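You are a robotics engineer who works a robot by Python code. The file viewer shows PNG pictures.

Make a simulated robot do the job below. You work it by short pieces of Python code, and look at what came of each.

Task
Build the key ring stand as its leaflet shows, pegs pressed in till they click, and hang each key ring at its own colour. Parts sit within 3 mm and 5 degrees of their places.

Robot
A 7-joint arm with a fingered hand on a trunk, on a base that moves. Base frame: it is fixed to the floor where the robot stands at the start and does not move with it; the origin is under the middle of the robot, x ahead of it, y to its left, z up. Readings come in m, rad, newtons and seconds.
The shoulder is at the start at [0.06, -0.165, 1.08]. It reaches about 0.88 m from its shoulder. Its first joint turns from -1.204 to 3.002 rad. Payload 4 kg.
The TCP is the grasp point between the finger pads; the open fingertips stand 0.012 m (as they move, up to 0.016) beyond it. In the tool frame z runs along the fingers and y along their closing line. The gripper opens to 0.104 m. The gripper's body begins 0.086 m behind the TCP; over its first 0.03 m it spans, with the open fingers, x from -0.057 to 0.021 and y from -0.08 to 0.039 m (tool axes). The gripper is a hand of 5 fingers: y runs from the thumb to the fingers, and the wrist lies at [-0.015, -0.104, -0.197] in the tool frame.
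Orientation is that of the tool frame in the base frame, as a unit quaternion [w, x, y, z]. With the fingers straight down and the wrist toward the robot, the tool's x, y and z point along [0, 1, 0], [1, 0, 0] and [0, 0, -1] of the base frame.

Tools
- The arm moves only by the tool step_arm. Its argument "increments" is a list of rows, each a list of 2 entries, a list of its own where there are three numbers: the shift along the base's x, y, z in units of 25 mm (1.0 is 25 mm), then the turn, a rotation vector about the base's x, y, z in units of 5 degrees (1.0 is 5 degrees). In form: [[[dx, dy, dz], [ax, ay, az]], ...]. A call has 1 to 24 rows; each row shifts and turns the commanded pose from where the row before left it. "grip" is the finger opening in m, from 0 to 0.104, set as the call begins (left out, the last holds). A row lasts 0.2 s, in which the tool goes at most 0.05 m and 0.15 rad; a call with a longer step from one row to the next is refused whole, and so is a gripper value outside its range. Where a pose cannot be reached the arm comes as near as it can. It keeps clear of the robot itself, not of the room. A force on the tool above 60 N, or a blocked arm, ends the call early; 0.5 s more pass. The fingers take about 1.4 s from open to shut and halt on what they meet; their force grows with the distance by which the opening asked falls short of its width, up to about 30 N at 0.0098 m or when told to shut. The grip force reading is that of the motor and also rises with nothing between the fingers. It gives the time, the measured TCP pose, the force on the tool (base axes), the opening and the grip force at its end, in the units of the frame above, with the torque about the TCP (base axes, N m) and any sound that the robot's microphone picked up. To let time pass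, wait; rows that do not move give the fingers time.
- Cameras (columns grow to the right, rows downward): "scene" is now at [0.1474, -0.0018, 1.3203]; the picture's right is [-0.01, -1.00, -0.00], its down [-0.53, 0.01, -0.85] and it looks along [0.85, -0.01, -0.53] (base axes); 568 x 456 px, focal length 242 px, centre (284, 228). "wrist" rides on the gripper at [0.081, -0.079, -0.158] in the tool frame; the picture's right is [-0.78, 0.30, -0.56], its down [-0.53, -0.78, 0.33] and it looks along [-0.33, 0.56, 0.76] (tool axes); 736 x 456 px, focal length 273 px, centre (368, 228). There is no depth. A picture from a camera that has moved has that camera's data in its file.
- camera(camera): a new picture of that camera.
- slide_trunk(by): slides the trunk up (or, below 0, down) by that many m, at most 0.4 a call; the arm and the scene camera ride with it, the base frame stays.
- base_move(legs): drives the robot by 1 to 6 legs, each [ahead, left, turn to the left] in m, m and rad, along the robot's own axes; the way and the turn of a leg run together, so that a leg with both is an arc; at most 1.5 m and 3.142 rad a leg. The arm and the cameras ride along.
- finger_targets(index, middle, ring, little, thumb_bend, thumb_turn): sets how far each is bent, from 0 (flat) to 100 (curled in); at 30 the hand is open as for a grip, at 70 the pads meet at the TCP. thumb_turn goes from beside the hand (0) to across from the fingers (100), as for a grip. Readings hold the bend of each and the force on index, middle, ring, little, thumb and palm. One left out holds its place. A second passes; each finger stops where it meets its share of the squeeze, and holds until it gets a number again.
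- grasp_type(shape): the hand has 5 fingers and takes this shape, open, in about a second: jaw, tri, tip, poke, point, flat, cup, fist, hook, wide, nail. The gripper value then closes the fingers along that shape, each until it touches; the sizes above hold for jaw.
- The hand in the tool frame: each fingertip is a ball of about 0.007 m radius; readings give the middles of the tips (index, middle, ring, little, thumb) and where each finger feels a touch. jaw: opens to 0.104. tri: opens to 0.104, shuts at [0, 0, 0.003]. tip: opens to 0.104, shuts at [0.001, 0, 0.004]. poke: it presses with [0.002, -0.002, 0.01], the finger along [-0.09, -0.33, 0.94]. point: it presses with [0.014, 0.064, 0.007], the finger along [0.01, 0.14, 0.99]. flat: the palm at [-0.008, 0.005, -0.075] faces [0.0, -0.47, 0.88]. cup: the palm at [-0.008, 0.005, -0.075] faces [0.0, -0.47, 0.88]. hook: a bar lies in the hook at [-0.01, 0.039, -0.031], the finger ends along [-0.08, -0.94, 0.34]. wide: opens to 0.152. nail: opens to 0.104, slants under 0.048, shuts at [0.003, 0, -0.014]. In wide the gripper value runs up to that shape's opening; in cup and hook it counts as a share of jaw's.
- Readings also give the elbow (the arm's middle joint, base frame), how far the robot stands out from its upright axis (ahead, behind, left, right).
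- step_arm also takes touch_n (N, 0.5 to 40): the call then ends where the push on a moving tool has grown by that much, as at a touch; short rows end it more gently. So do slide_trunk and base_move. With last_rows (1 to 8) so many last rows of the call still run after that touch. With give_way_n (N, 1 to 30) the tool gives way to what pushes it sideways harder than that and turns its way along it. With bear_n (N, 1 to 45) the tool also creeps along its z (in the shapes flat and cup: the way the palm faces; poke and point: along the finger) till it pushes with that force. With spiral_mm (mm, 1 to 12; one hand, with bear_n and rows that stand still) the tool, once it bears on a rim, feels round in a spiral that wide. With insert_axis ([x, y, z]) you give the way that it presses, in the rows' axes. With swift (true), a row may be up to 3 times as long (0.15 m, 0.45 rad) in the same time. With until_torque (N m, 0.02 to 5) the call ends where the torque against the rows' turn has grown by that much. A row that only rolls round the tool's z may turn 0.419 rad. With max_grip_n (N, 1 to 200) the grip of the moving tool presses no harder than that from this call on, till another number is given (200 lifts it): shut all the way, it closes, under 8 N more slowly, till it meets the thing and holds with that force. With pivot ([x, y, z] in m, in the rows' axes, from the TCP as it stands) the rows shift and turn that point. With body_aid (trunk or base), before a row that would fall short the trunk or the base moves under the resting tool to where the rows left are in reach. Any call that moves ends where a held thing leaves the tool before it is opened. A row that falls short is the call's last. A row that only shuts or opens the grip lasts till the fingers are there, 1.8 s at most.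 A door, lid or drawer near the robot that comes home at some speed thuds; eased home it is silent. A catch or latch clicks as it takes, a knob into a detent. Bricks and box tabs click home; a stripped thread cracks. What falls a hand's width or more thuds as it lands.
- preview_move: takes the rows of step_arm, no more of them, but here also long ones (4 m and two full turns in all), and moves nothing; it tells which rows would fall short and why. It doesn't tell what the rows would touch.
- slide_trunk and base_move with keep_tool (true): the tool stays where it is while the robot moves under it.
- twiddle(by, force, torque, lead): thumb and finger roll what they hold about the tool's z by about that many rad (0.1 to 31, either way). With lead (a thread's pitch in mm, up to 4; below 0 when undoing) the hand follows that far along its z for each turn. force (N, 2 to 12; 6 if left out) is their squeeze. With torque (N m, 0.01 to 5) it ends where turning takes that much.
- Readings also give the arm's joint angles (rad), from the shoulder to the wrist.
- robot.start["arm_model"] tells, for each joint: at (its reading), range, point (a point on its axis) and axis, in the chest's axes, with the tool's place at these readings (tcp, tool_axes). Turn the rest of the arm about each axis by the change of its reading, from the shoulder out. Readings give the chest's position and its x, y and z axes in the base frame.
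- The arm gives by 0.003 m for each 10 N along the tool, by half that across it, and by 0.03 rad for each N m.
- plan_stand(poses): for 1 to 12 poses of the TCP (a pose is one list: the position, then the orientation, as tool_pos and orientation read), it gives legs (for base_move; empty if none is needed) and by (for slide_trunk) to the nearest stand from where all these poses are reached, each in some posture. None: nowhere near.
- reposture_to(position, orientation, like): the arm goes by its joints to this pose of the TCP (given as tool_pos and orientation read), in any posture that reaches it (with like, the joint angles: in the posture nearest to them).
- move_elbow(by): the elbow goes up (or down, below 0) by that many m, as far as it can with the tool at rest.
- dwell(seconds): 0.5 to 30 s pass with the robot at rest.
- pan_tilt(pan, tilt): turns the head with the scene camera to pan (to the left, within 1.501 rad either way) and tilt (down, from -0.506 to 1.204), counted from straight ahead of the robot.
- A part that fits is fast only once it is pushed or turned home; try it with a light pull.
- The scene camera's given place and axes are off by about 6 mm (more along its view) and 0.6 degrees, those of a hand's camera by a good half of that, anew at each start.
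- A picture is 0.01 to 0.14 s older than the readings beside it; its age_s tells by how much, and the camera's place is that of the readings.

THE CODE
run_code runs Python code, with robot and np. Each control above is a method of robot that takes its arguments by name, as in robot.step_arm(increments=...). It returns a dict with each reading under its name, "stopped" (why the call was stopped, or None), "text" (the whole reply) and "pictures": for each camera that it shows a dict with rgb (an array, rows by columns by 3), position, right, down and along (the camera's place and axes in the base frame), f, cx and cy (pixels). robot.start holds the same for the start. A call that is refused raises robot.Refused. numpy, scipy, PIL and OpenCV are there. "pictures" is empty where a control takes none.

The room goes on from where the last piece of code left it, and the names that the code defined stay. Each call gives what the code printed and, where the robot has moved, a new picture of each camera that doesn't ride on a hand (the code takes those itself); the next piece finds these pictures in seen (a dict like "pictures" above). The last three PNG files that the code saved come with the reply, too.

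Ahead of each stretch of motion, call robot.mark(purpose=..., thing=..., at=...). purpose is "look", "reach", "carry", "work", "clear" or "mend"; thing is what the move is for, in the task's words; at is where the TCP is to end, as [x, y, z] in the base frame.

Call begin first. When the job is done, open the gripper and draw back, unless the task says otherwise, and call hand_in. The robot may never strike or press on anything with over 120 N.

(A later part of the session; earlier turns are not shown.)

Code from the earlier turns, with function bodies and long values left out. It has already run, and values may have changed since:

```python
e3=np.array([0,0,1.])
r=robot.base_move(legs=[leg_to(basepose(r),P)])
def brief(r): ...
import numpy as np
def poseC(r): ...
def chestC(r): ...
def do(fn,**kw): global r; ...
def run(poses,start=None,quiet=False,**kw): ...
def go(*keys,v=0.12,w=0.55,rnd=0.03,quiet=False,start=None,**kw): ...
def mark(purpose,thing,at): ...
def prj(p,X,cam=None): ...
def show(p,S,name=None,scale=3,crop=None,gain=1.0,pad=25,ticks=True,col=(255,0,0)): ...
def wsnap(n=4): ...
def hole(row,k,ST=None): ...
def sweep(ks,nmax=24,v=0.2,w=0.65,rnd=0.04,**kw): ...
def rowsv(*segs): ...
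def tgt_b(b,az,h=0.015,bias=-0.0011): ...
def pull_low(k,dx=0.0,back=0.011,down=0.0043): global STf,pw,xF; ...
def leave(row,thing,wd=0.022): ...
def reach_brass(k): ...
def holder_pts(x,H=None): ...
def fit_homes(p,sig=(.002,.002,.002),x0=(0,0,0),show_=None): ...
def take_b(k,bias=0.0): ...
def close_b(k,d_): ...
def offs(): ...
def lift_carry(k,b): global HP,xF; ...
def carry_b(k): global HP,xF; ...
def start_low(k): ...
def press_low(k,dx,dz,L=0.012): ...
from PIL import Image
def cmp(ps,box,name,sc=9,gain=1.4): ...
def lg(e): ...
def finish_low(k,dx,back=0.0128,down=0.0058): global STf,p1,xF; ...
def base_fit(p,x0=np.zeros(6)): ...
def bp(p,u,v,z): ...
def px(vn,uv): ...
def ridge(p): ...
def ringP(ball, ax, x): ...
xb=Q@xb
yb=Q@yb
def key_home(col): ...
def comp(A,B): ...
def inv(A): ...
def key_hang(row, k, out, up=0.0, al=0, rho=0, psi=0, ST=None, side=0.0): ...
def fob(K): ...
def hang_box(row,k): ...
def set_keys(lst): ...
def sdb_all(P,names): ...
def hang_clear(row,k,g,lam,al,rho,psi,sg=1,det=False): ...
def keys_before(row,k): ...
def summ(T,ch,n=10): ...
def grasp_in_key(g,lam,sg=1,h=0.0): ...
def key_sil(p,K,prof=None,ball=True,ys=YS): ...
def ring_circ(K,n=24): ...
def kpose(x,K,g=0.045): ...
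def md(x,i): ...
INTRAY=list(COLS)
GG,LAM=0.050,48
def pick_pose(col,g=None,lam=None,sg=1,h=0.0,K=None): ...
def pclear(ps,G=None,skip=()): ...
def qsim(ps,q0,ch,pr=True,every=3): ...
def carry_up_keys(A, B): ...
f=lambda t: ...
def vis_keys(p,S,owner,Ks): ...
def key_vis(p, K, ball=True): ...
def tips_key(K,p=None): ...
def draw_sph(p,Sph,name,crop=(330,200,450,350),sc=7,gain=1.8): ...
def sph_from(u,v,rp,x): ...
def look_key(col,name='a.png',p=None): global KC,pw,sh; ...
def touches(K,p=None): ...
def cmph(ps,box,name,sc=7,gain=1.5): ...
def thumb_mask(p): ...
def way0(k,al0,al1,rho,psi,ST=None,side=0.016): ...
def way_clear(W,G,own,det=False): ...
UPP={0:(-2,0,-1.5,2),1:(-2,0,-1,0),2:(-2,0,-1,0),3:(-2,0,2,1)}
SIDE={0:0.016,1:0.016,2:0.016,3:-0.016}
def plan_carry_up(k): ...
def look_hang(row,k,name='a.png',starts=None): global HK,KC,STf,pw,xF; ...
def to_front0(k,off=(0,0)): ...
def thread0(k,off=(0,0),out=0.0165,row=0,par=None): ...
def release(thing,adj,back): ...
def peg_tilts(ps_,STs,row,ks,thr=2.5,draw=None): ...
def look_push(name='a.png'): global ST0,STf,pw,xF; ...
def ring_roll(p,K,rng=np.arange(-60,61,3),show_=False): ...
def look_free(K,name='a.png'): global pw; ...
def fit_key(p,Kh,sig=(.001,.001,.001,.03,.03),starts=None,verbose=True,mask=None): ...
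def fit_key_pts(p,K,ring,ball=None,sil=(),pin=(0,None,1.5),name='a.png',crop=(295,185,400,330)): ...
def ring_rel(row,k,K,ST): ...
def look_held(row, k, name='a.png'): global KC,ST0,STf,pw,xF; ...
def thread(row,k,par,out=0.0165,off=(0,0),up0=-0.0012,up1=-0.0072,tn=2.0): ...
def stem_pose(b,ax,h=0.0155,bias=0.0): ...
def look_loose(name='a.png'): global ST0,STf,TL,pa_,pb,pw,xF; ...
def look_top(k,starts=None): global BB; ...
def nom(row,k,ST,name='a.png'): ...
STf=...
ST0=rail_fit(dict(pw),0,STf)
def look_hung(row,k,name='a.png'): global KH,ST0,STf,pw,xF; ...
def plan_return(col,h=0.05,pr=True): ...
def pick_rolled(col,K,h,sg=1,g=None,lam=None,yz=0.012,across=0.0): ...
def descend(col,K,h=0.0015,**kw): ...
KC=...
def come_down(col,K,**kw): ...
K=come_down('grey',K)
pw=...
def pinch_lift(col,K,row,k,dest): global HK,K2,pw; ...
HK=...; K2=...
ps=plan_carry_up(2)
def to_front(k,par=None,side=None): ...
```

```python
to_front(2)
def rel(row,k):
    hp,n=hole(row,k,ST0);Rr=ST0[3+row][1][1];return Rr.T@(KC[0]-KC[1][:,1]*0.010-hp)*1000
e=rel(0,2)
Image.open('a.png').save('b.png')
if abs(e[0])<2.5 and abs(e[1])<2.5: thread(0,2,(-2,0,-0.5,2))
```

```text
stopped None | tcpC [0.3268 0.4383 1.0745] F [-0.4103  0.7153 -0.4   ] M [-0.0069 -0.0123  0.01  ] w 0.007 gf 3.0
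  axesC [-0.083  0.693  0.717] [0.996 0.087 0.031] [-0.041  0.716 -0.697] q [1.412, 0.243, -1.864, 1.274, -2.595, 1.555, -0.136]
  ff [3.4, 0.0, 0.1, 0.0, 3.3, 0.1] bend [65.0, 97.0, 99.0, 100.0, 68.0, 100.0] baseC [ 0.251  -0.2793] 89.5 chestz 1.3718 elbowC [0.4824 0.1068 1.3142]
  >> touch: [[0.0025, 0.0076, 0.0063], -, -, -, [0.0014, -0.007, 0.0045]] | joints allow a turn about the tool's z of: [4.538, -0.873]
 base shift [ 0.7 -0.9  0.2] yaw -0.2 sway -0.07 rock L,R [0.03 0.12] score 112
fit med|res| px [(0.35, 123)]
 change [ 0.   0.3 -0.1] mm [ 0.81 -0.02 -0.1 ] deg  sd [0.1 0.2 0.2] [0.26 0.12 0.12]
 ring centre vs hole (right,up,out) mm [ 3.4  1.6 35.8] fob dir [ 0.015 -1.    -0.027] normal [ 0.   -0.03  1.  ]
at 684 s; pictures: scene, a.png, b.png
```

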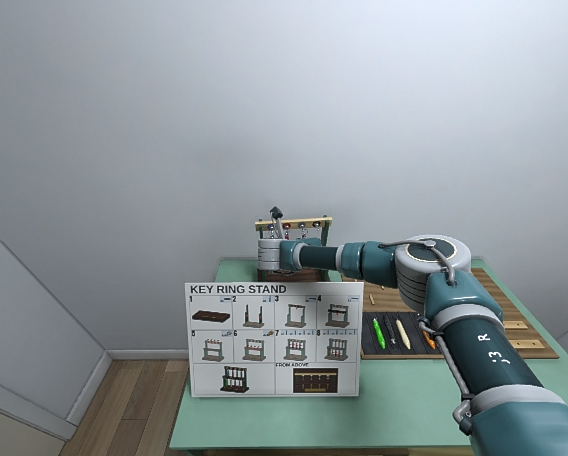

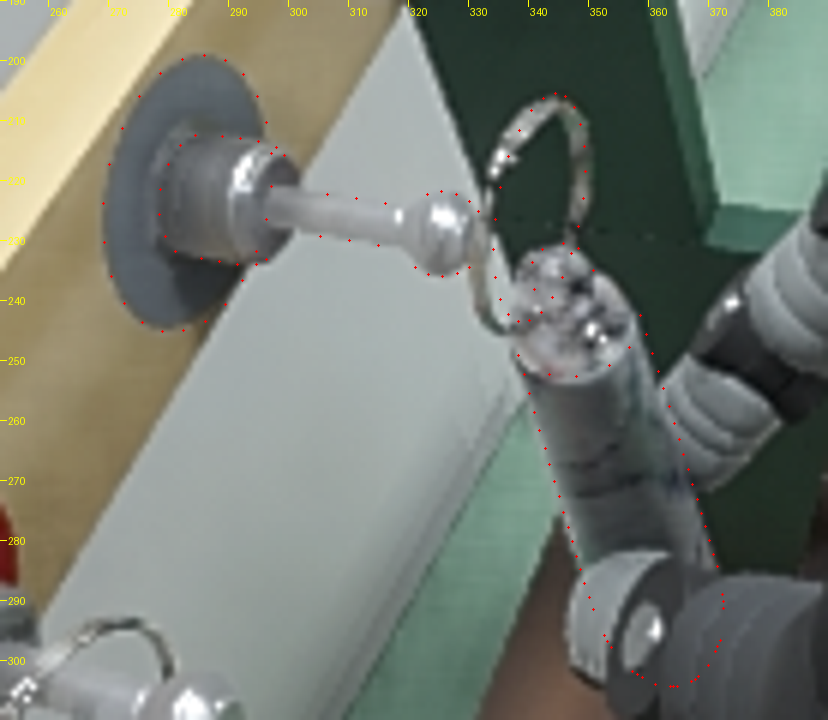

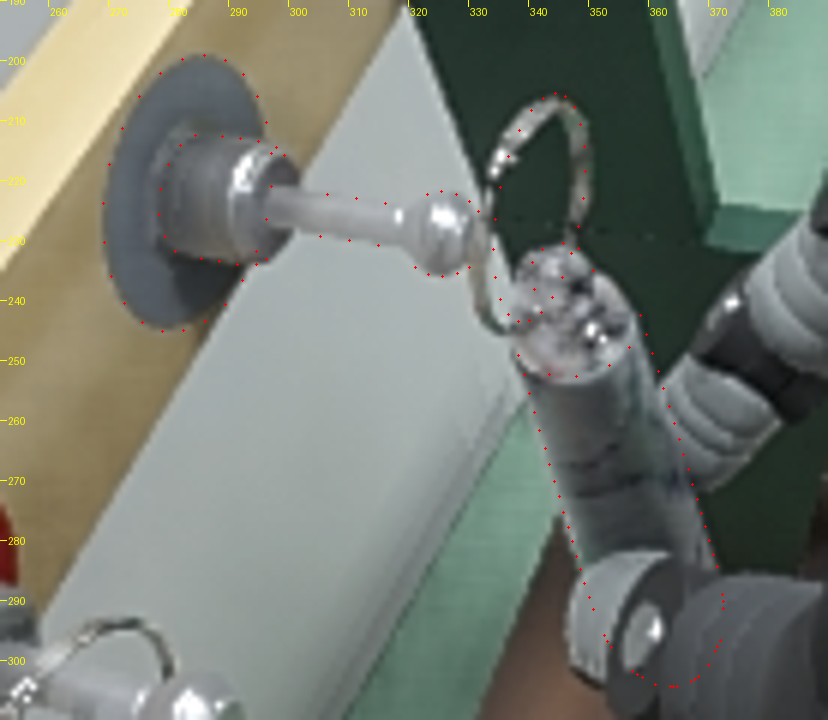

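```python
KC,HK=fit_key_pts(pw,KC,[(344.5,206.5),(339,210),(335,216),(332.5,226),(331.7,236),(334,244),(348,210),(348.8,218),(348,227)],sil=[(339,255),(344,270),(347.5,281),(359.5,250),(364.5,265),(370,282)],pin=(0.5,None,4.2),name='b.png')
ring_rel(0,2,KC,ST0)
thread(0,2,(-2,0,-0.5,3))
```

```text
cost 1.8 pinch in key [ 0.5 50.1  4.3] t,b in tool [-0.686  0.006  0.727] [ 0.04 -1.    0.05]
 ring centre vs hole (right,up,out) mm [ 2.3  2.1 35.4] fob dir [ 0.037 -0.999 -0.03 ] normal [-0.06 -0.03  1.  ]
stopped None | tcpC [0.3226 0.4538 1.0658] F [ 0.2197 -0.0418 -0.2   ] M [-0.0358 -0.0205  0.01  ] w 0.007 gf 2.7
  axesC [-0.074  0.718  0.692] [0.995 0.099 0.004] [-0.066  0.689 -0.722] q [1.4, 0.208, -1.847, 1.168, -2.562, 1.484, -0.195]
  ff [3.4, 0.0, 0.0, 0.1, 3.3, 0.0] bend [65.0, 97.0, 99.0, 100.0, 68.0, 100.0] baseC [ 0.251  -0.2793] 89.5 chestz 1.3718 elbowC [0.47   0.1091 1.3077]
  >> touch: [[0.0016, 0.0078, 0.0061], -, -, -, [0.0024, -0.0069, 0.0049]] | joints allow a turn about the tool's z of: [4.538, -0.873]
 base shift [ 1.1 -0.5  0. ] yaw -0.14 sway -0.44 rock L,R [0.09 0.08] score 109
fit med|res| px [(0.35, 121)]
 change [ 0.   0.2 -0.2] mm [ 0.59  0.01 -0.04] deg  sd [0.1 0.2 0.2] [0.24 0.13 0.1 ]
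 ring centre vs hole (right,up,out) mm [ 0.  -6.5 16.4] fob dir [ 0.008 -1.     0.001] normal [-0.05  0.    1.  ]
at 686 s; pictures: scene, b.png, a.png
```

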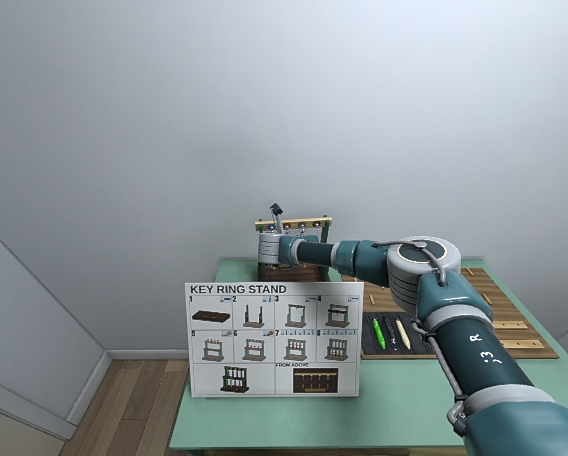

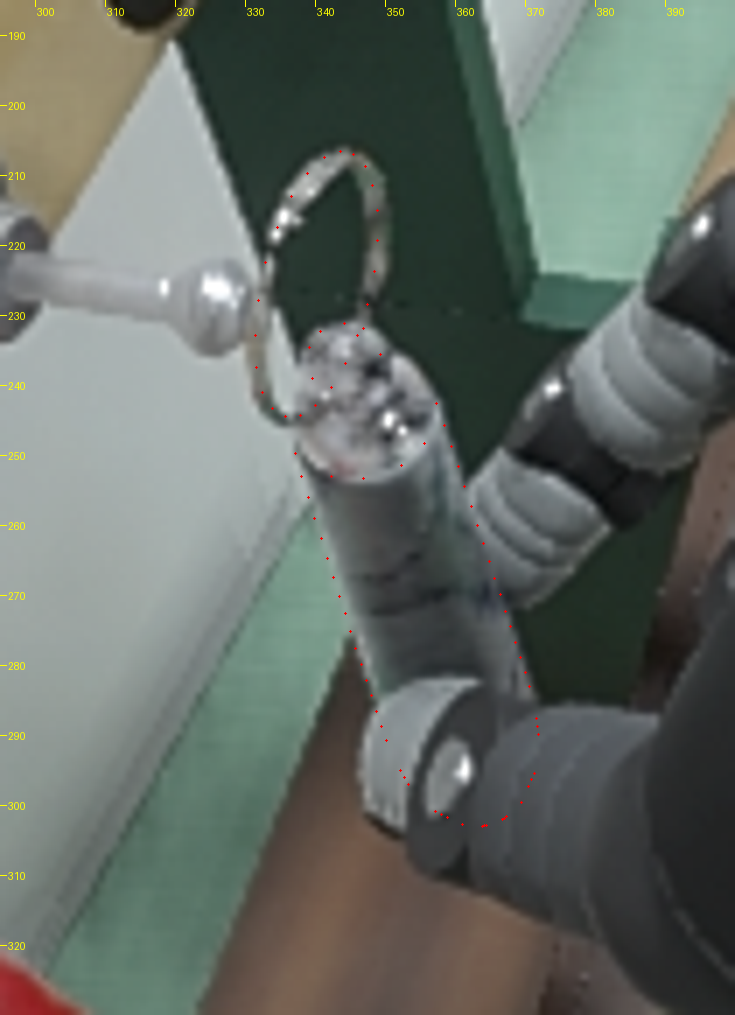

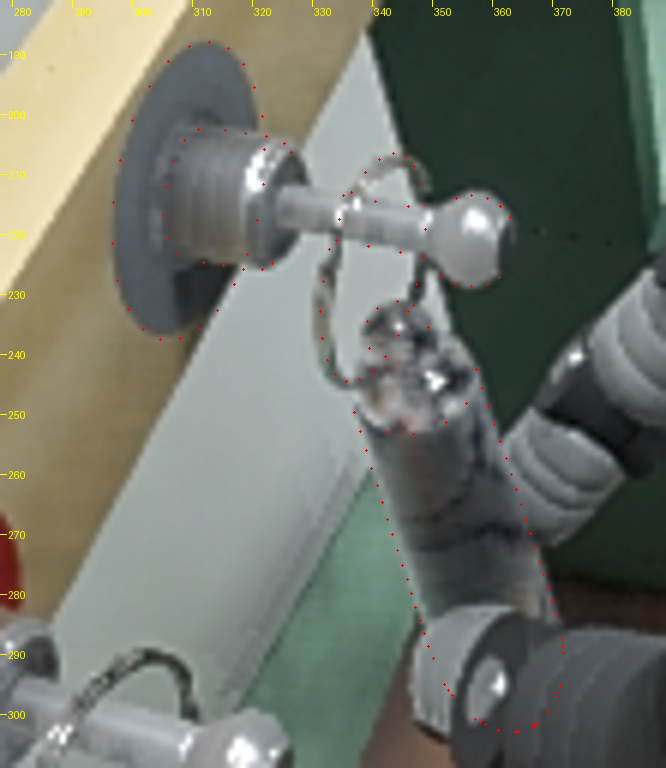

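```python
release('grey key ring',-e3*0.0014,-yb*0.024+e3*0.028)
hang_box(0,2);look_hung(0,2)
def plan_return(col,h=0.05,pr=False):
    Bh=poseC(r);A=pick_pose(col,h=h);f,an=carry_up_keys(A,Bh)
    s0=A[0][0];s1=max(s0-0.03,0.545)
    KK=[(Bh[0]+xb*0.025-yb*0.01+e3*0.04,Bh[1]),(np.array([max(Bh[0][0]+0.10,0.40),0.414,1.15]),f(0.90)),(np.array([0.515,0.405,1.14]),f(0.62)),(np.array([s1,0.335,1.04]),f(0.22)),A]
    ps=sweep(KK,v=0.17,w=0.62);print(len(ps),np.degrees(an).round(),sorted(pclear(ps))[:6]);Q=qsim(ps,r['joint angles'],chestC(r),pr=pr);print(Q[-1].round(3),'min q6',Q[:,5].min().round(2))
    return ps
ps=plan_return('black')
```

```text
stopped None | tcpC [0.3262 0.4318 1.0913] F [-0.4121 -0.0127 -0.6   ] M [-0.022   0.0042  0.    ] w 0.0255 gf 0.1
  axesC [-0.073  0.716  0.694] [0.995 0.099 0.003] [-0.066  0.691 -0.72 ] q [1.447, 0.272, -1.836, 1.332, -2.545, 1.573, -0.169]
  ff [0.1, 0.0, 0.0, 0.0, 0.1, 0.1] bend [59.0, 93.0, 95.0, 96.0, 59.0, 100.0] baseC [ 0.251  -0.2793] 89.5 chestz 1.3718 elbowC [0.4934 0.1112 1.3225]
  >> joints allow a turn about the tool's z of: [4.538, -0.873]
 base shift [ 0.7 -2.3 -0.1] yaw -0.18 sway -0.21 rock L,R [0.13 0.26] score 121
fit med|res| px [(0.4, 126)]
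 change [ 0.4  1.  -0.8] mm [ 0.78 -0.14 -0.29] deg  sd [0.1 0.2 0.2] [0.27 0.15 0.12]
 key change [-0.5 -0.1  0.8] [0.1 1.5] score 29 of 64 | pinch in key [-0.6 21.7 26.6] t in tool [-0.686  0.022  0.727]
 ring centre vs hole (right,up,out) mm [-0.3 -7.8 17.3] fob dir [ 0.023 -1.     0.001] normal [-0.  0.  1.]
0 2 tilt right,up deg [-1.2 -0.7] sd [1.3 2.1] base [ 0.  -0.   0.2] score 35 of 53
check: n 25 arm (0.049, 'leaflet', 0) hand (0.039, 'leaflet', 0) ikerr 0.0001 jmargin 0.39 q end [ 0.54  1.23 -1.11  1.45 -0.34  0.53  0.27] elbow [ 0.731 -0.146  1.262]
25 185.0 [(0.013, 'key02', 34, 0), (0.016, 'sp3', 24, 1), (0.023, 'sp3', 34, 2), (0.034, 'rings', 34, 24), (0.039, 'sp3', 34, 3), (0.04, 'rings', 34, 23)]
[ 0.309  1.165 -0.777  1.448 -0.618  0.576  0.449  0.     0.724 -0.162  1.235  0.145] min q6 0.58
at 689 s; pictures: scene, a.png
```

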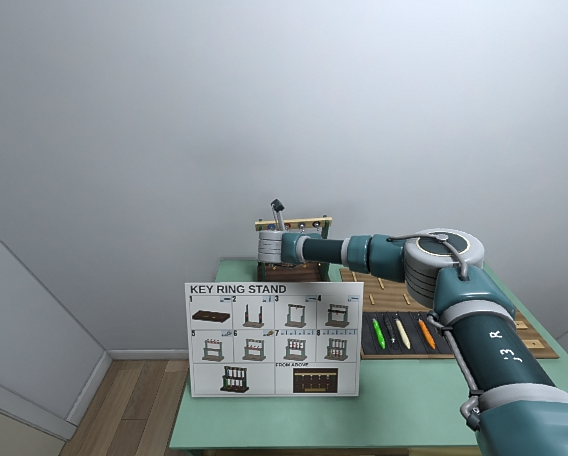

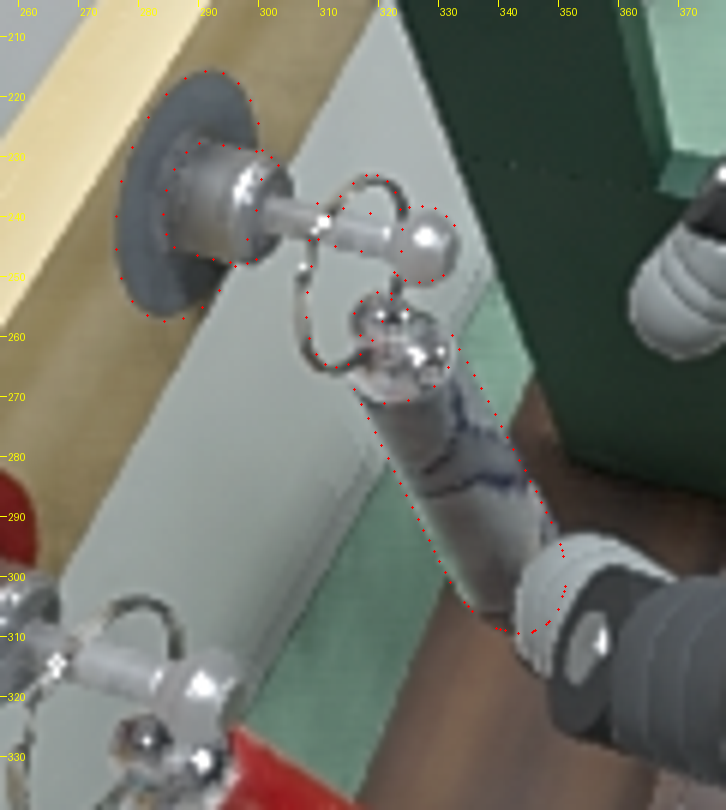

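```python
mark('reach','black key ring',pick_pose('black')[0])
run(ps,grip=0.026);
K=look_key('black')
```

```text
stopped None | tcpC [0.5759 0.2572 0.9539] F [-0.1361  0.4811 -0.4   ] M [-0.0123  0.0069 -0.01  ] w 0.0255 gf 0.1
  axesC [-0.017 -0.65  -0.759] [-0.999 -0.026  0.045] [-0.049  0.759 -0.649] q [0.312, 1.168, -0.789, 1.464, -0.625, 0.559, 0.457]
  ff [0.0, 0.0, 0.0, 0.0, 0.0, 0.0] bend [59.0, 93.0, 95.0, 96.0, 59.0, 100.0] baseC [ 0.251  -0.2793] 89.5 chestz 1.3718 elbowC [ 0.7228 -0.1688  1.2374]
  >> joints allow a turn about the tool's z of: [2.443, -2.793]
 tray shift [-1.1  0.3 -1.2] sd [0.  0.2 0.1] score 127 of 309 | own [0.2 0. ] -0.5 score 39 of 64
 tips in key frame (across, along, above) mm [[-24.5, 49.2, 53.5], [16.8, 48.8, 52.0]]
at 695 s; pictures: scene, a.png
```

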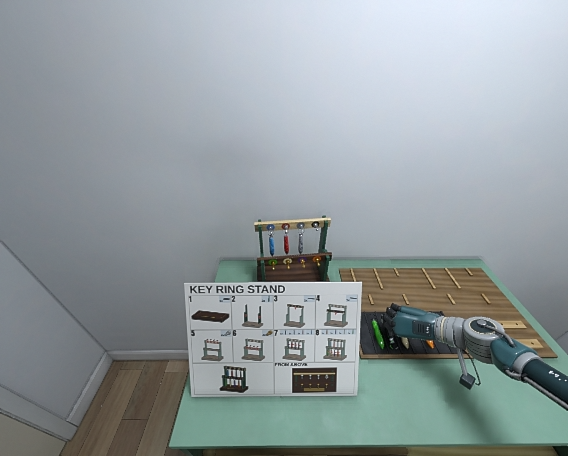

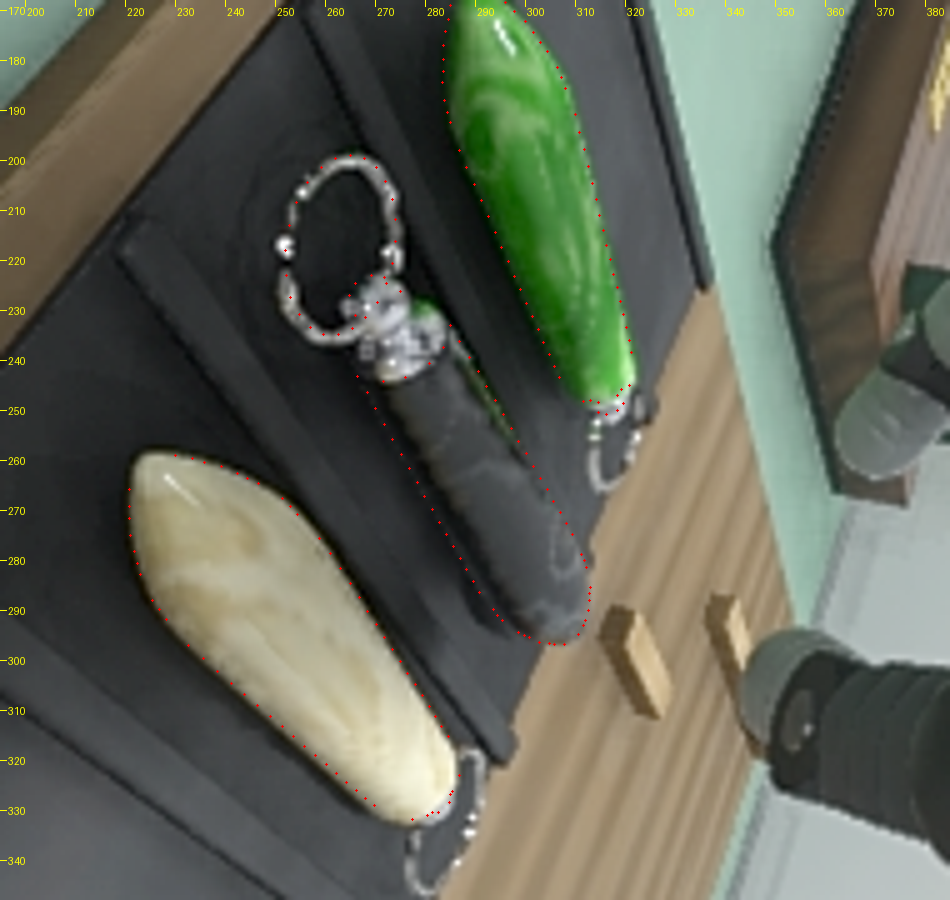

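```python
K=come_down('black',K)
Tt=pw['tips'][[0,4]]@pw['tool'][1].T+pw['tool'][0];ac=((Tt-K[0])@K[1])[:,0]
if abs(ac.mean()+0.0015)<0.002:
    T=descend('black',K);pw=wsnap(3);tips_key(K);touches(K)
```

```text
tray shift [-0.5 -1.7 -0.9] sd [0.  0.2 0.1] score 107 of 304 | own [ 0.3 -0.1] -0.4 score 30 of 64
 tips in key frame (across, along, above) mm [[-19.6, 50.6, 13.5], [14.9, 50.0, 14.5]]
 look diff [ 0.8 -2.1  0.3]
 tips in key frame (across, along, above) mm [[-19.2, 49.5, 13.7], [15.2, 49.0, 14.7]]
stopped stopped in row 4: the force on the tool changed by as much as was asked; the commanded pose now lies on the row's line, as far along as the tool got | tcpC [0.5806 0.2592 0.9044] F [-0.2596  0.5501  0.2   ] M [ 0.0289  0.0082 -0.01  ] w 0.0186 gf 0.1
  axesC [ 0.001 -0.651 -0.759] [-1.    -0.011  0.008] [-0.014  0.759 -0.651] q [0.302, 1.065, -0.799, 1.342, -0.654, 0.55, 0.377]
  ff [0.2, 0.0, 0.0, 0.0, 0.7, 0.1] bend [61.0, 93.0, 95.0, 96.0, 62.0, 100.0] baseC [ 0.251  -0.2793] 89.5 chestz 1.3718 elbowC [ 0.7078 -0.1597  1.2072]
  >> touch: [-, -, -, -, [0.0031, -0.0216, 0.012]] | joints allow a turn about the tool's z of: [2.443, -2.793] | stopped in row 4: the force on the tool changed by as much as was asked; the commanded pose now lies on the row's line, as far along as the tool got
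 tips in key frame (across, along, above) mm [[-19.9, 50.4, 5.3], [16.8, 50.3, 6.1]]
   thumb touch in key frame [18.6 55.  -2.5] F 0.7
at 699 s; pictures: scene, a.png
```

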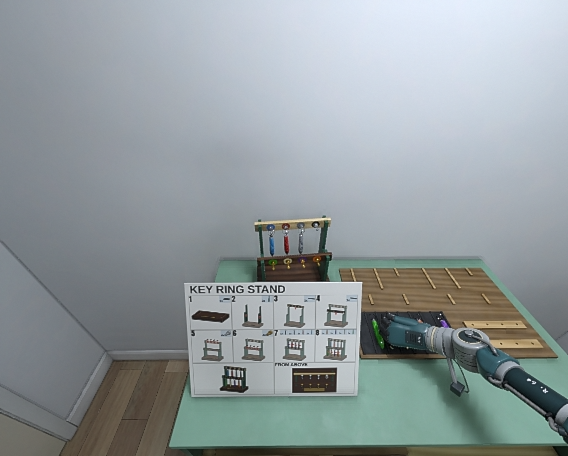

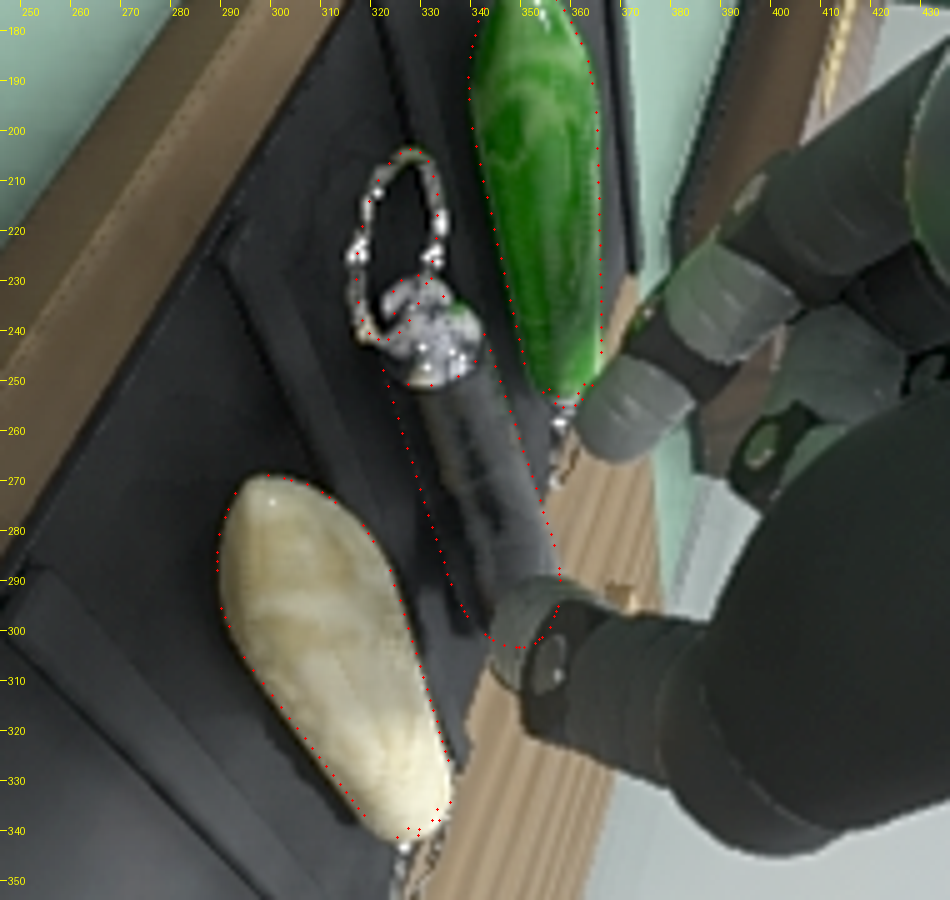

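```python
K1=look_key('black');touches(K1)
```

```text
tray shift [-1.3 -0.9  1.4] sd [0.1 0.3 0.1] score 67 of 298 | own [-0.8 -0.1] -0.1 score 16 of 64
 tips in key frame (across, along, above) mm [[-18.2, 50.7, 2.8], [18.4, 50.3, 3.7]]
   thumb touch in key frame [20.3 55.1 -4.9] F 0.7
at 699 s; pictures: a.png
```

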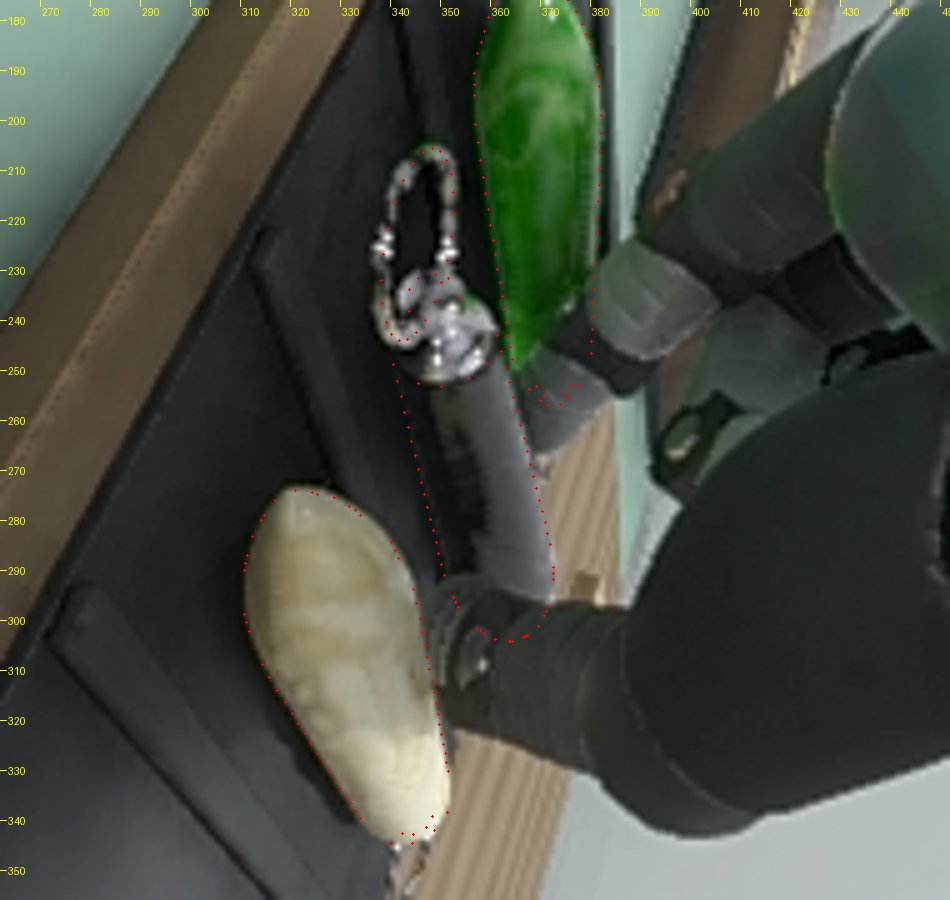

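```python
K=((K[0]+K1[0]*2)/3,K[1])
pinch_lift('black',K,0,3,comp(key_hang(0,3,0.0165,-0.0072,0,2,1),grasp_in_key(GG,LAM))[0])
```

```text
closed None 0.0018 [3.3, 0.0, 0.0, 0.1, 2.3, 0.1]
stopped None | tcpC [0.5803 0.2592 0.9242] F [-0.345  -0.6172  0.1   ] M [0.0096 0.0027 0.02  ] w 0.0064 gf 2.5
  axesC [ 0.001 -0.651 -0.759] [-1.    -0.011  0.008] [-0.014  0.759 -0.651] q [0.314, 1.114, -0.81, 1.403, -0.66, 0.531, 0.426]
  ff [3.1, 0.1, 0.0, 0.1, 2.7, 0.1] bend [65.0, 97.0, 99.0, 100.0, 66.0, 100.0] baseC [ 0.251  -0.2793] 89.5 chestz 1.3736 elbowC [ 0.7118 -0.1611  1.2219]
  >> touch: [[0.0019, 0.0056, 0.0057], -, -, -, [0.0018, -0.0093, 0.006]] | joints allow a turn about the tool's z of: [2.443, -2.793]
 key change [-0.2  0.7 -0.6] [1.  1.3] score 30 of 64 | pinch in key [-0.2 49.8  4.1] t in tool [-0.682  0.003  0.732]
 tips in key frame (across, along, above) mm [[-12.8, 50.8, 3.1], [12.9, 49.5, 4.9]]
   index touch in key frame [-7.4 50.2  1.7] F 3.1
   thumb touch in key frame [ 7.5 50.5  1.5] F 2.7
at 701 s; pictures: scene, a.png
```

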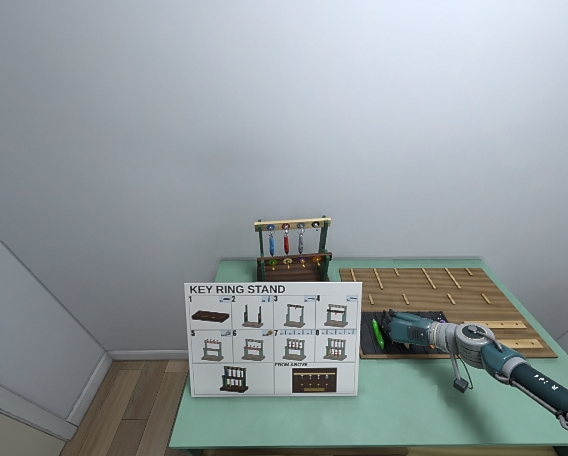

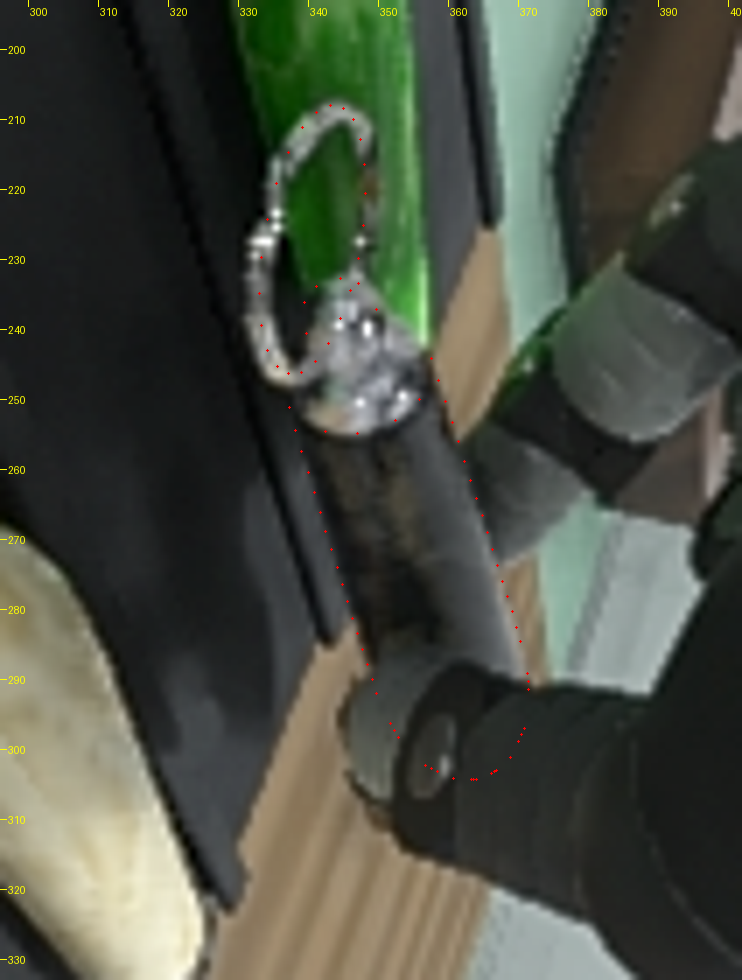

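```python
INTRAY.remove('black');keys_before(0,3)
for sd in (0.016,0.012,-0.016):
  for par in (UPP[3],(-2,0,0,1),(-2,0,2,4),(-2,0,3,0)):
    print(sd,par,way_clear(way0(3,*par,side=sd),inv(HK),'sp3',det=True))
ps=plan_carry_up(3)
```

```text
0.016 (-2, 0, 2, 1) [(0.0046, 'fob-sp3', -1, 1), (0.0056, 'fob-sp3', -1, 0), (0.0057, 'fob-sp3', -1, 2), (0.0072, 'fob-lowrail', -1, 3), (0.0076, 'PR1', 24, 4)]
0.016 (-2, 0, 0, 1) [(0.0055, 'fob-sp3', -1, 1), (0.006, 'PR1', 24, 4), (0.006, 'PR1', 24, 5), (0.0062, 'fob-sp3', -1, 2), (0.0067, 'fob-sp3', -1, 0)]
0.016 (-2, 0, 2, 4) [(0.0047, 'fob-sp3', -1, 1), (0.0056, 'fob-sp3', -1, 0), (0.0057, 'fob-sp3', -1, 2), (0.0073, 'fob-lowrail', -1, 3), (0.0078, 'key02', 36, 4)]
0.016 (-2, 0, 3, 0) [(0.0042, 'fob-sp3', -1, 1), (0.005, 'fob-sp3', -1, 0), (0.0054, 'fob-sp3', -1, 2), (0.0071, 'fob-lowrail', -1, 3), (0.0082, 'PR1', 24, 4)]
0.012 (-2, 0, 2, 1) [(0.0016, 'fob-sp3', -1, 1), (0.0025, 'fob-sp3', -1, 0), (0.0034, 'fob-sp3', -1, 2), (0.0072, 'fob-lowrail', -1, 3), (0.0076, 'PR1', 24, 4)]
0.012 (-2, 0, 0, 1) [(0.0024, 'fob-sp3', -1, 1), (0.0034, 'fob-sp3', -1, 0), (0.0039, 'fob-sp3', -1, 2), (0.006, 'PR1', 24, 4), (0.006, 'PR1', 24, 5)]
0.012 (-2, 0, 2, 4) [(0.0016, 'fob-sp3', -1, 1), (0.0025, 'fob-sp3', -1, 0), (0.0035, 'fob-sp3', -1, 2), (0.0073, 'fob-lowrail', -1, 3), (0.0078, 'key02', 36, 4)]
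0.012 (-2, 0, 3, 0) [(0.0013, 'fob-sp3', -1, 1), (0.0021, 'fob-sp3', -1, 0), (0.0032, 'fob-sp3', -1, 2), (0.0071, 'fob-lowrail', -1, 3), (0.0082, 'PR1', 24, 4)]
-0.016 (-2, 0, 2, 1) [(0.0063, 'fob-sp3', -1, 1), (0.0067, 'fob-sp3', -1, 2), (0.0072, 'fob-lowrail', -1, 3), (0.0076, 'PR1', 24, 4), (0.0076, 'PR1', 24, 5)]
-0.016 (-2, 0, 0, 1) [(0.0055, 'fob-sp3', -1, 1), (0.006, 'PR1', 24, 4), (0.006, 'PR1', 24, 5), (0.0062, 'fob-sp3', -1, 2), (0.0067, 'fob-sp3', -1, 0)]
-0.016 (-2, 0, 2, 4) [(0.0063, 'fob-sp3', -1, 1), (0.0067, 'fob-sp3', -1, 2), (0.0073, 'fob-lowrail', -1, 3), (0.0077, 'fob-sp3', -1, 0), (0.0078, 'key02', 36, 4)]
-0.016 (-2, 0, 3, 0) [(0.0068, 'fob-sp3', -1, 1), (0.007, 'fob-sp3', -1, 2), (0.0071, 'fob-lowrail', -1, 3), (0.0082, 'PR1', 24, 4), (0.0082, 'PR1', 24, 5)]
check: n 25 arm (0.056, 'leaflet', 24) hand (0.046, 'leaflet', 24) ikerr 0.0 jmargin 0.47 q end [ 1.6   0.3  -2.03  1.38 -2.37  1.47 -0.05] elbow [0.506 0.109 1.374]
25 181.0 [(0.009, 'fob-sp3', -1, 21), (0.01, 'fob-sp3', -1, 22), (0.021, 'sp3', 34, 20), (0.035, 'sp3', 34, 19), (0.045, 'fob-PR1', -1, 18)]
[ 1.486  0.338 -1.842  1.376 -2.509  1.55  -0.144  0.     0.519  0.104  1.34   0.056] min q6 0.53
at 701 s; pictures: none, as the robot has not moved
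```

```python
SIDE[3]=0.017;UPP[3]=(-2,0,1,1)
print(way_clear(way0(3,*UPP[3],side=SIDE[3]),inv(HK),'sp3',det=True))
ps=plan_carry_up(3)
if min(pclear(ps[2:],inv(HK)))[0]>0.008:
    run(ps);look_held(0,3)
```

```text
[(0.0059, 'fob-sp3', -1, 1), (0.0066, 'fob-sp3', -1, 2), (0.0068, 'PR1', 24, 4), (0.0068, 'PR1', 24, 5), (0.0071, 'fob-sp3', -1, 0)]
check: n 25 arm (0.056, 'leaflet', 24) hand (0.046, 'leaflet', 24) ikerr 0.0 jmargin 0.44 q end [ 1.61  0.37 -2.04  1.4  -2.4   1.44 -0.07] elbow [0.529 0.102 1.375]
25 182.0 [(0.01, 'fob-sp3', -1, 22), (0.017, 'sp3', 34, 21), (0.037, 'fob-lowrail', -1, 20), (0.05, 'PR1', 34, 19), (0.05, 'leaflet', 17, 7)]
[ 1.485  0.41  -1.844  1.402 -2.537  1.523 -0.174  0.     0.542  0.096  1.34   0.056] min q6 0.53
stopped None | tcpC [0.3882 0.4358 1.1119] F [-0.5628  0.1525  0.5   ] M [ 0.0247 -0.0138  0.01  ] w 0.0084 gf 2.9
  axesC [-0.029  0.708  0.705] [ 0.998  0.062 -0.021] [-0.058  0.703 -0.709] q [1.47, 0.429, -1.808, 1.424, -2.559, 1.546, -0.187]
  ff [2.8, 0.0, 0.0, 0.0, 2.5, 0.1] bend [65.0, 97.0, 99.0, 100.0, 64.0, 100.0] baseC [ 0.251  -0.2793] 89.5 chestz 1.3734 elbowC [0.5444 0.0945 1.3377]
  >> touch: [[0.002, 0.0059, 0.0049], -, -, -, [0.002, -0.0091, 0.0056]] | joints allow a turn about the tool's z of: [4.538, -0.873]
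 base shift [ 0.7 -1.4  0.5] yaw -0.2 sway -0.07 rock L,R [0.18 0.11] score 103
fit med|res| px [(0.43, 79)]
 change [0.  0.1 0.1] mm [0.31 0.14 0.08] deg  sd [0.1 0.3 0.4] [0.3  0.24 0.18]
 ring centre vs hole (right,up,out) mm [17.1 39.3 42.7] fob dir [-0.016 -0.999 -0.031] normal [-0.02 -0.03  1.  ]
at 707 s; pictures: scene, a.png
```

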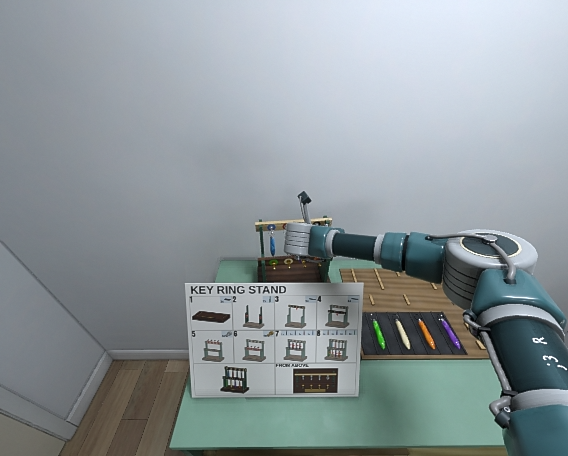

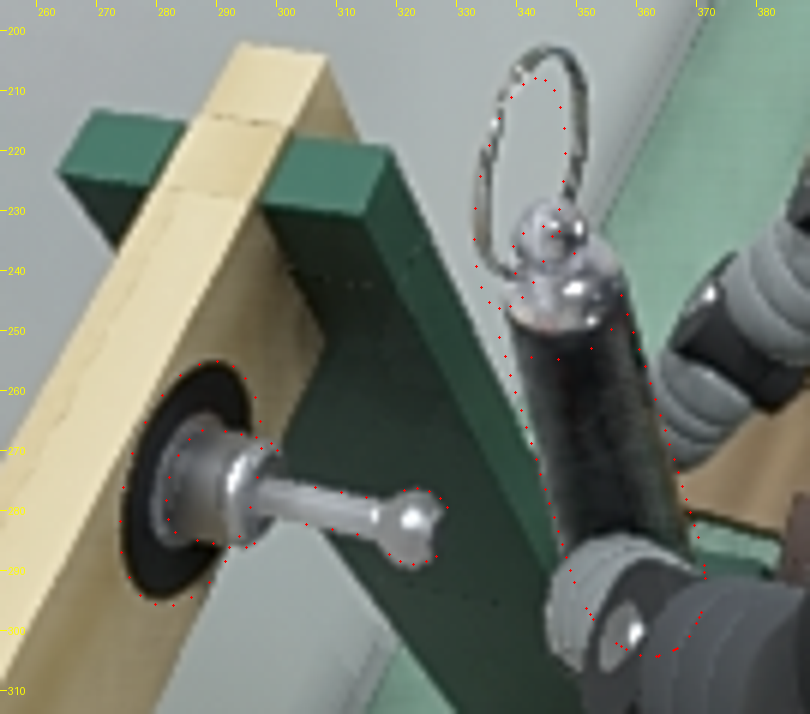

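```python
KC,HK=fit_key_pts(pw,KC,[(346,203),(340.5,207),(336.7,215),(334.7,224),(334.2,233),(336,240),(349.7,206),(350.7,215),(349.7,225)],sil=[(340,252),(343.5,266),(347.5,281),(359.5,246),(363.5,260),(369.5,282)],pin=(0.0,None,4.2),name='b.png')
ring_rel(0,3,KC,ST0)
print(way_clear(way0(3,*UPP[3],side=SIDE[3]),inv(HK),'sp3',det=True))
```

```text
cost 2.8 pinch in key [ 0.2 50.7  4.1] t,b in tool [-0.681 -0.035  0.732] [ 0.07 -1.    0.01]
 ring centre vs hole (right,up,out) mm [20.1 40.1 42.8] fob dir [-0.055 -0.998 -0.033] normal [-0.08 -0.03  1.  ]
[(0.0059, 'fob-sp3', -1, 1), (0.0063, 'PR1', 24, 4), (0.0063, 'PR1', 24, 5), (0.0066, 'fob-sp3', -1, 2), (0.0071, 'fob-sp3', -1, 0)]
at 707 s; pictures: b.png
```

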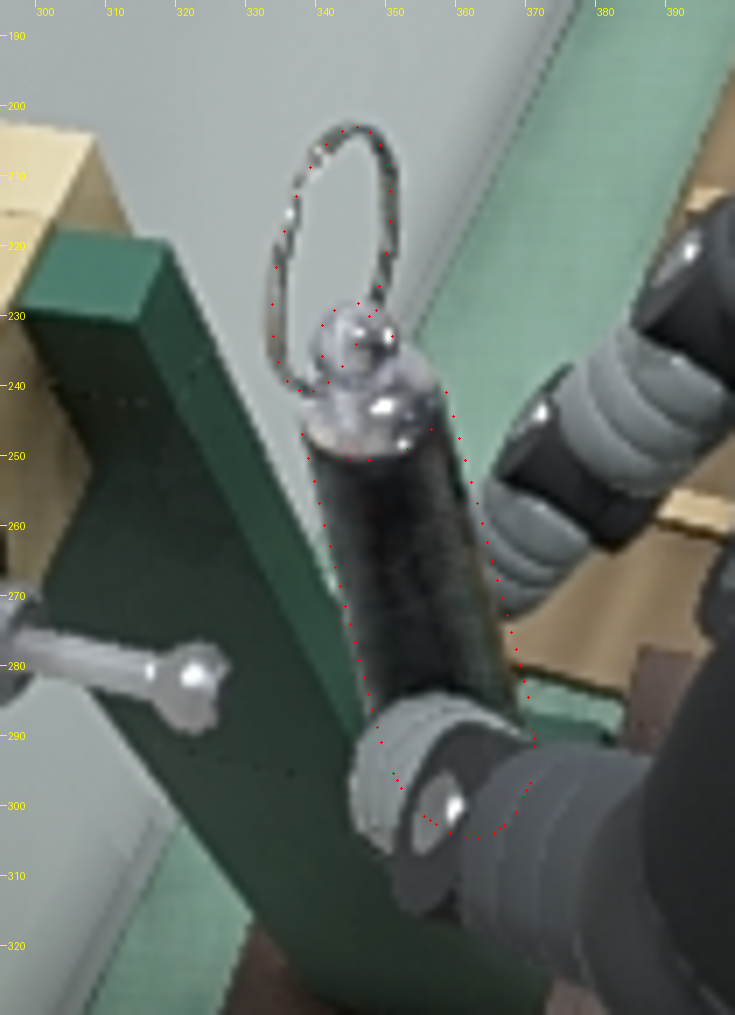

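```python
PAR=(-2,0,1.5,3)
to_front(3,PAR)
```

```text
stopped None | tcpC [0.3682 0.4399 1.072 ] F [-0.0545  0.1924 -0.3   ] M [ 0.0192  0.0054 -0.02  ] w 0.0084 gf 2.5
  axesC [-0.078  0.704  0.706] [0.995 0.094 0.016] [-0.056  0.704 -0.708] q [1.405, 0.349, -1.848, 1.326, -2.616, 1.504, -0.166]
  ff [2.8, 0.0, 0.0, 0.0, 2.5, 0.0] bend [65.0, 97.0, 99.0, 100.0, 64.0, 100.0] baseC [ 0.251  -0.2793] 89.5 chestz 1.3734 elbowC [0.5172 0.0991 1.3135]
  >> touch: [[0.0017, 0.006, 0.0047], -, -, -, [0.0014, -0.0092, 0.0048]] | joints allow a turn about the tool's z of: [4.712, -0.873]
 base shift [ 0.7 -1.6  0.8] yaw -0.25 sway -0.09 rock L,R [0.17 0.28] score 97
fit med|res| px [(0.41, 93)]
 change [ 0.1  0.4 -0.1] mm [ 0.59  0.08 -0.03] deg  sd [0.1 0.2 0.2] [0.27 0.16 0.16]
 ring centre vs hole (right,up,out) mm [-1.8 -0.1 36.5] fob dir [-0.018 -0.999 -0.028] normal [-0.05 -0.03  1.  ]
at 708 s; pictures: scene, a.png
```

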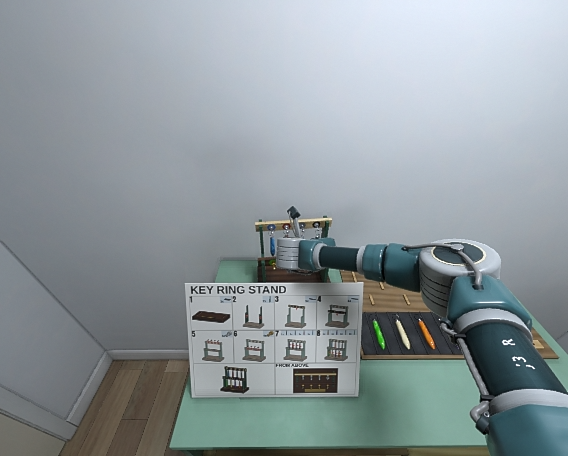

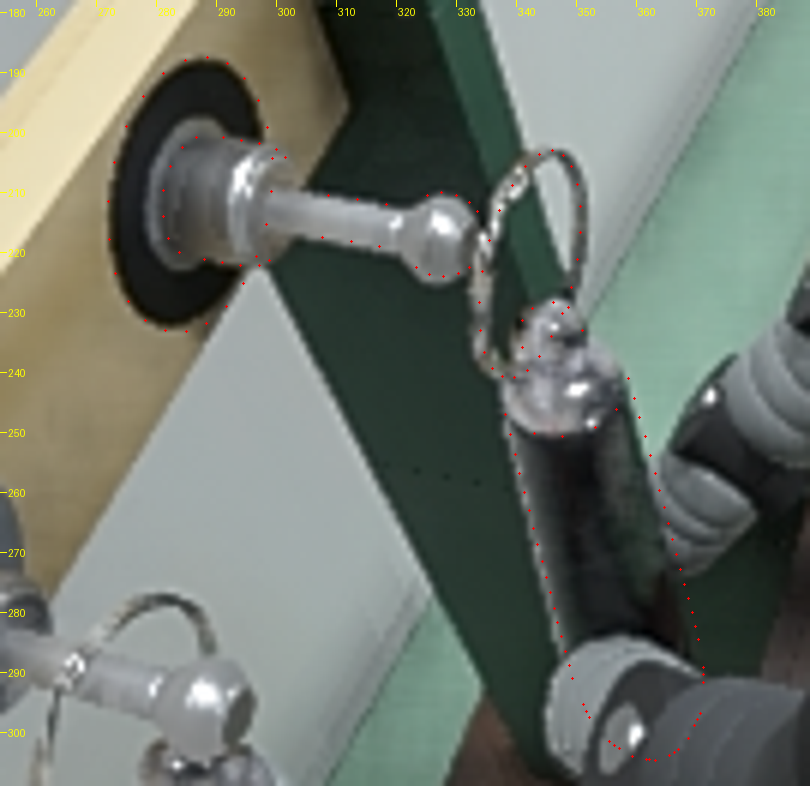

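```python
thread(0,3,(-2,0,1,3))
```

```text
stopped None | tcpC [0.3691 0.4589 1.0637] F [ 0.0291  0.6318 -0.3   ] M [ 0.022  -0.0042  0.    ] w 0.0084 gf 2.8
  axesC [-0.078  0.722  0.688] [0.995 0.096 0.012] [-0.057  0.686 -0.726] q [1.396, 0.307, -1.84, 1.21, -2.592, 1.442, -0.223]
  ff [2.9, 0.1, 0.1, 0.0, 2.6, 0.0] bend [65.0, 97.0, 99.0, 100.0, 64.0, 100.0] baseC [ 0.251  -0.2793] 89.5 chestz 1.3734 elbowC [0.5023 0.103  1.3085]
  >> touch: [[0.0005, 0.0058, 0.0056], -, -, -, [0.0023, -0.0087, 0.0049]] | joints allow a turn about the tool's z of: [4.712, -0.873]
 base shift [ 0.8 -0.1  0.2] yaw -0.28 sway -0.2 rock L,R [0.05 0.2 ] score 91
fit med|res| px [(0.38, 89)]
 change [ 0.1  0.4 -0.3] mm [ 0.51 -0.01 -0.1 ] deg  sd [0.1 0.2 0.3] [0.25 0.18 0.13]
 ring centre vs hole (right,up,out) mm [ 1.5 -6.5 16.3] fob dir [-0.024 -1.    -0.005] normal [-0.05 -0.    1.  ]
at 710 s; pictures: scene, a.png
```

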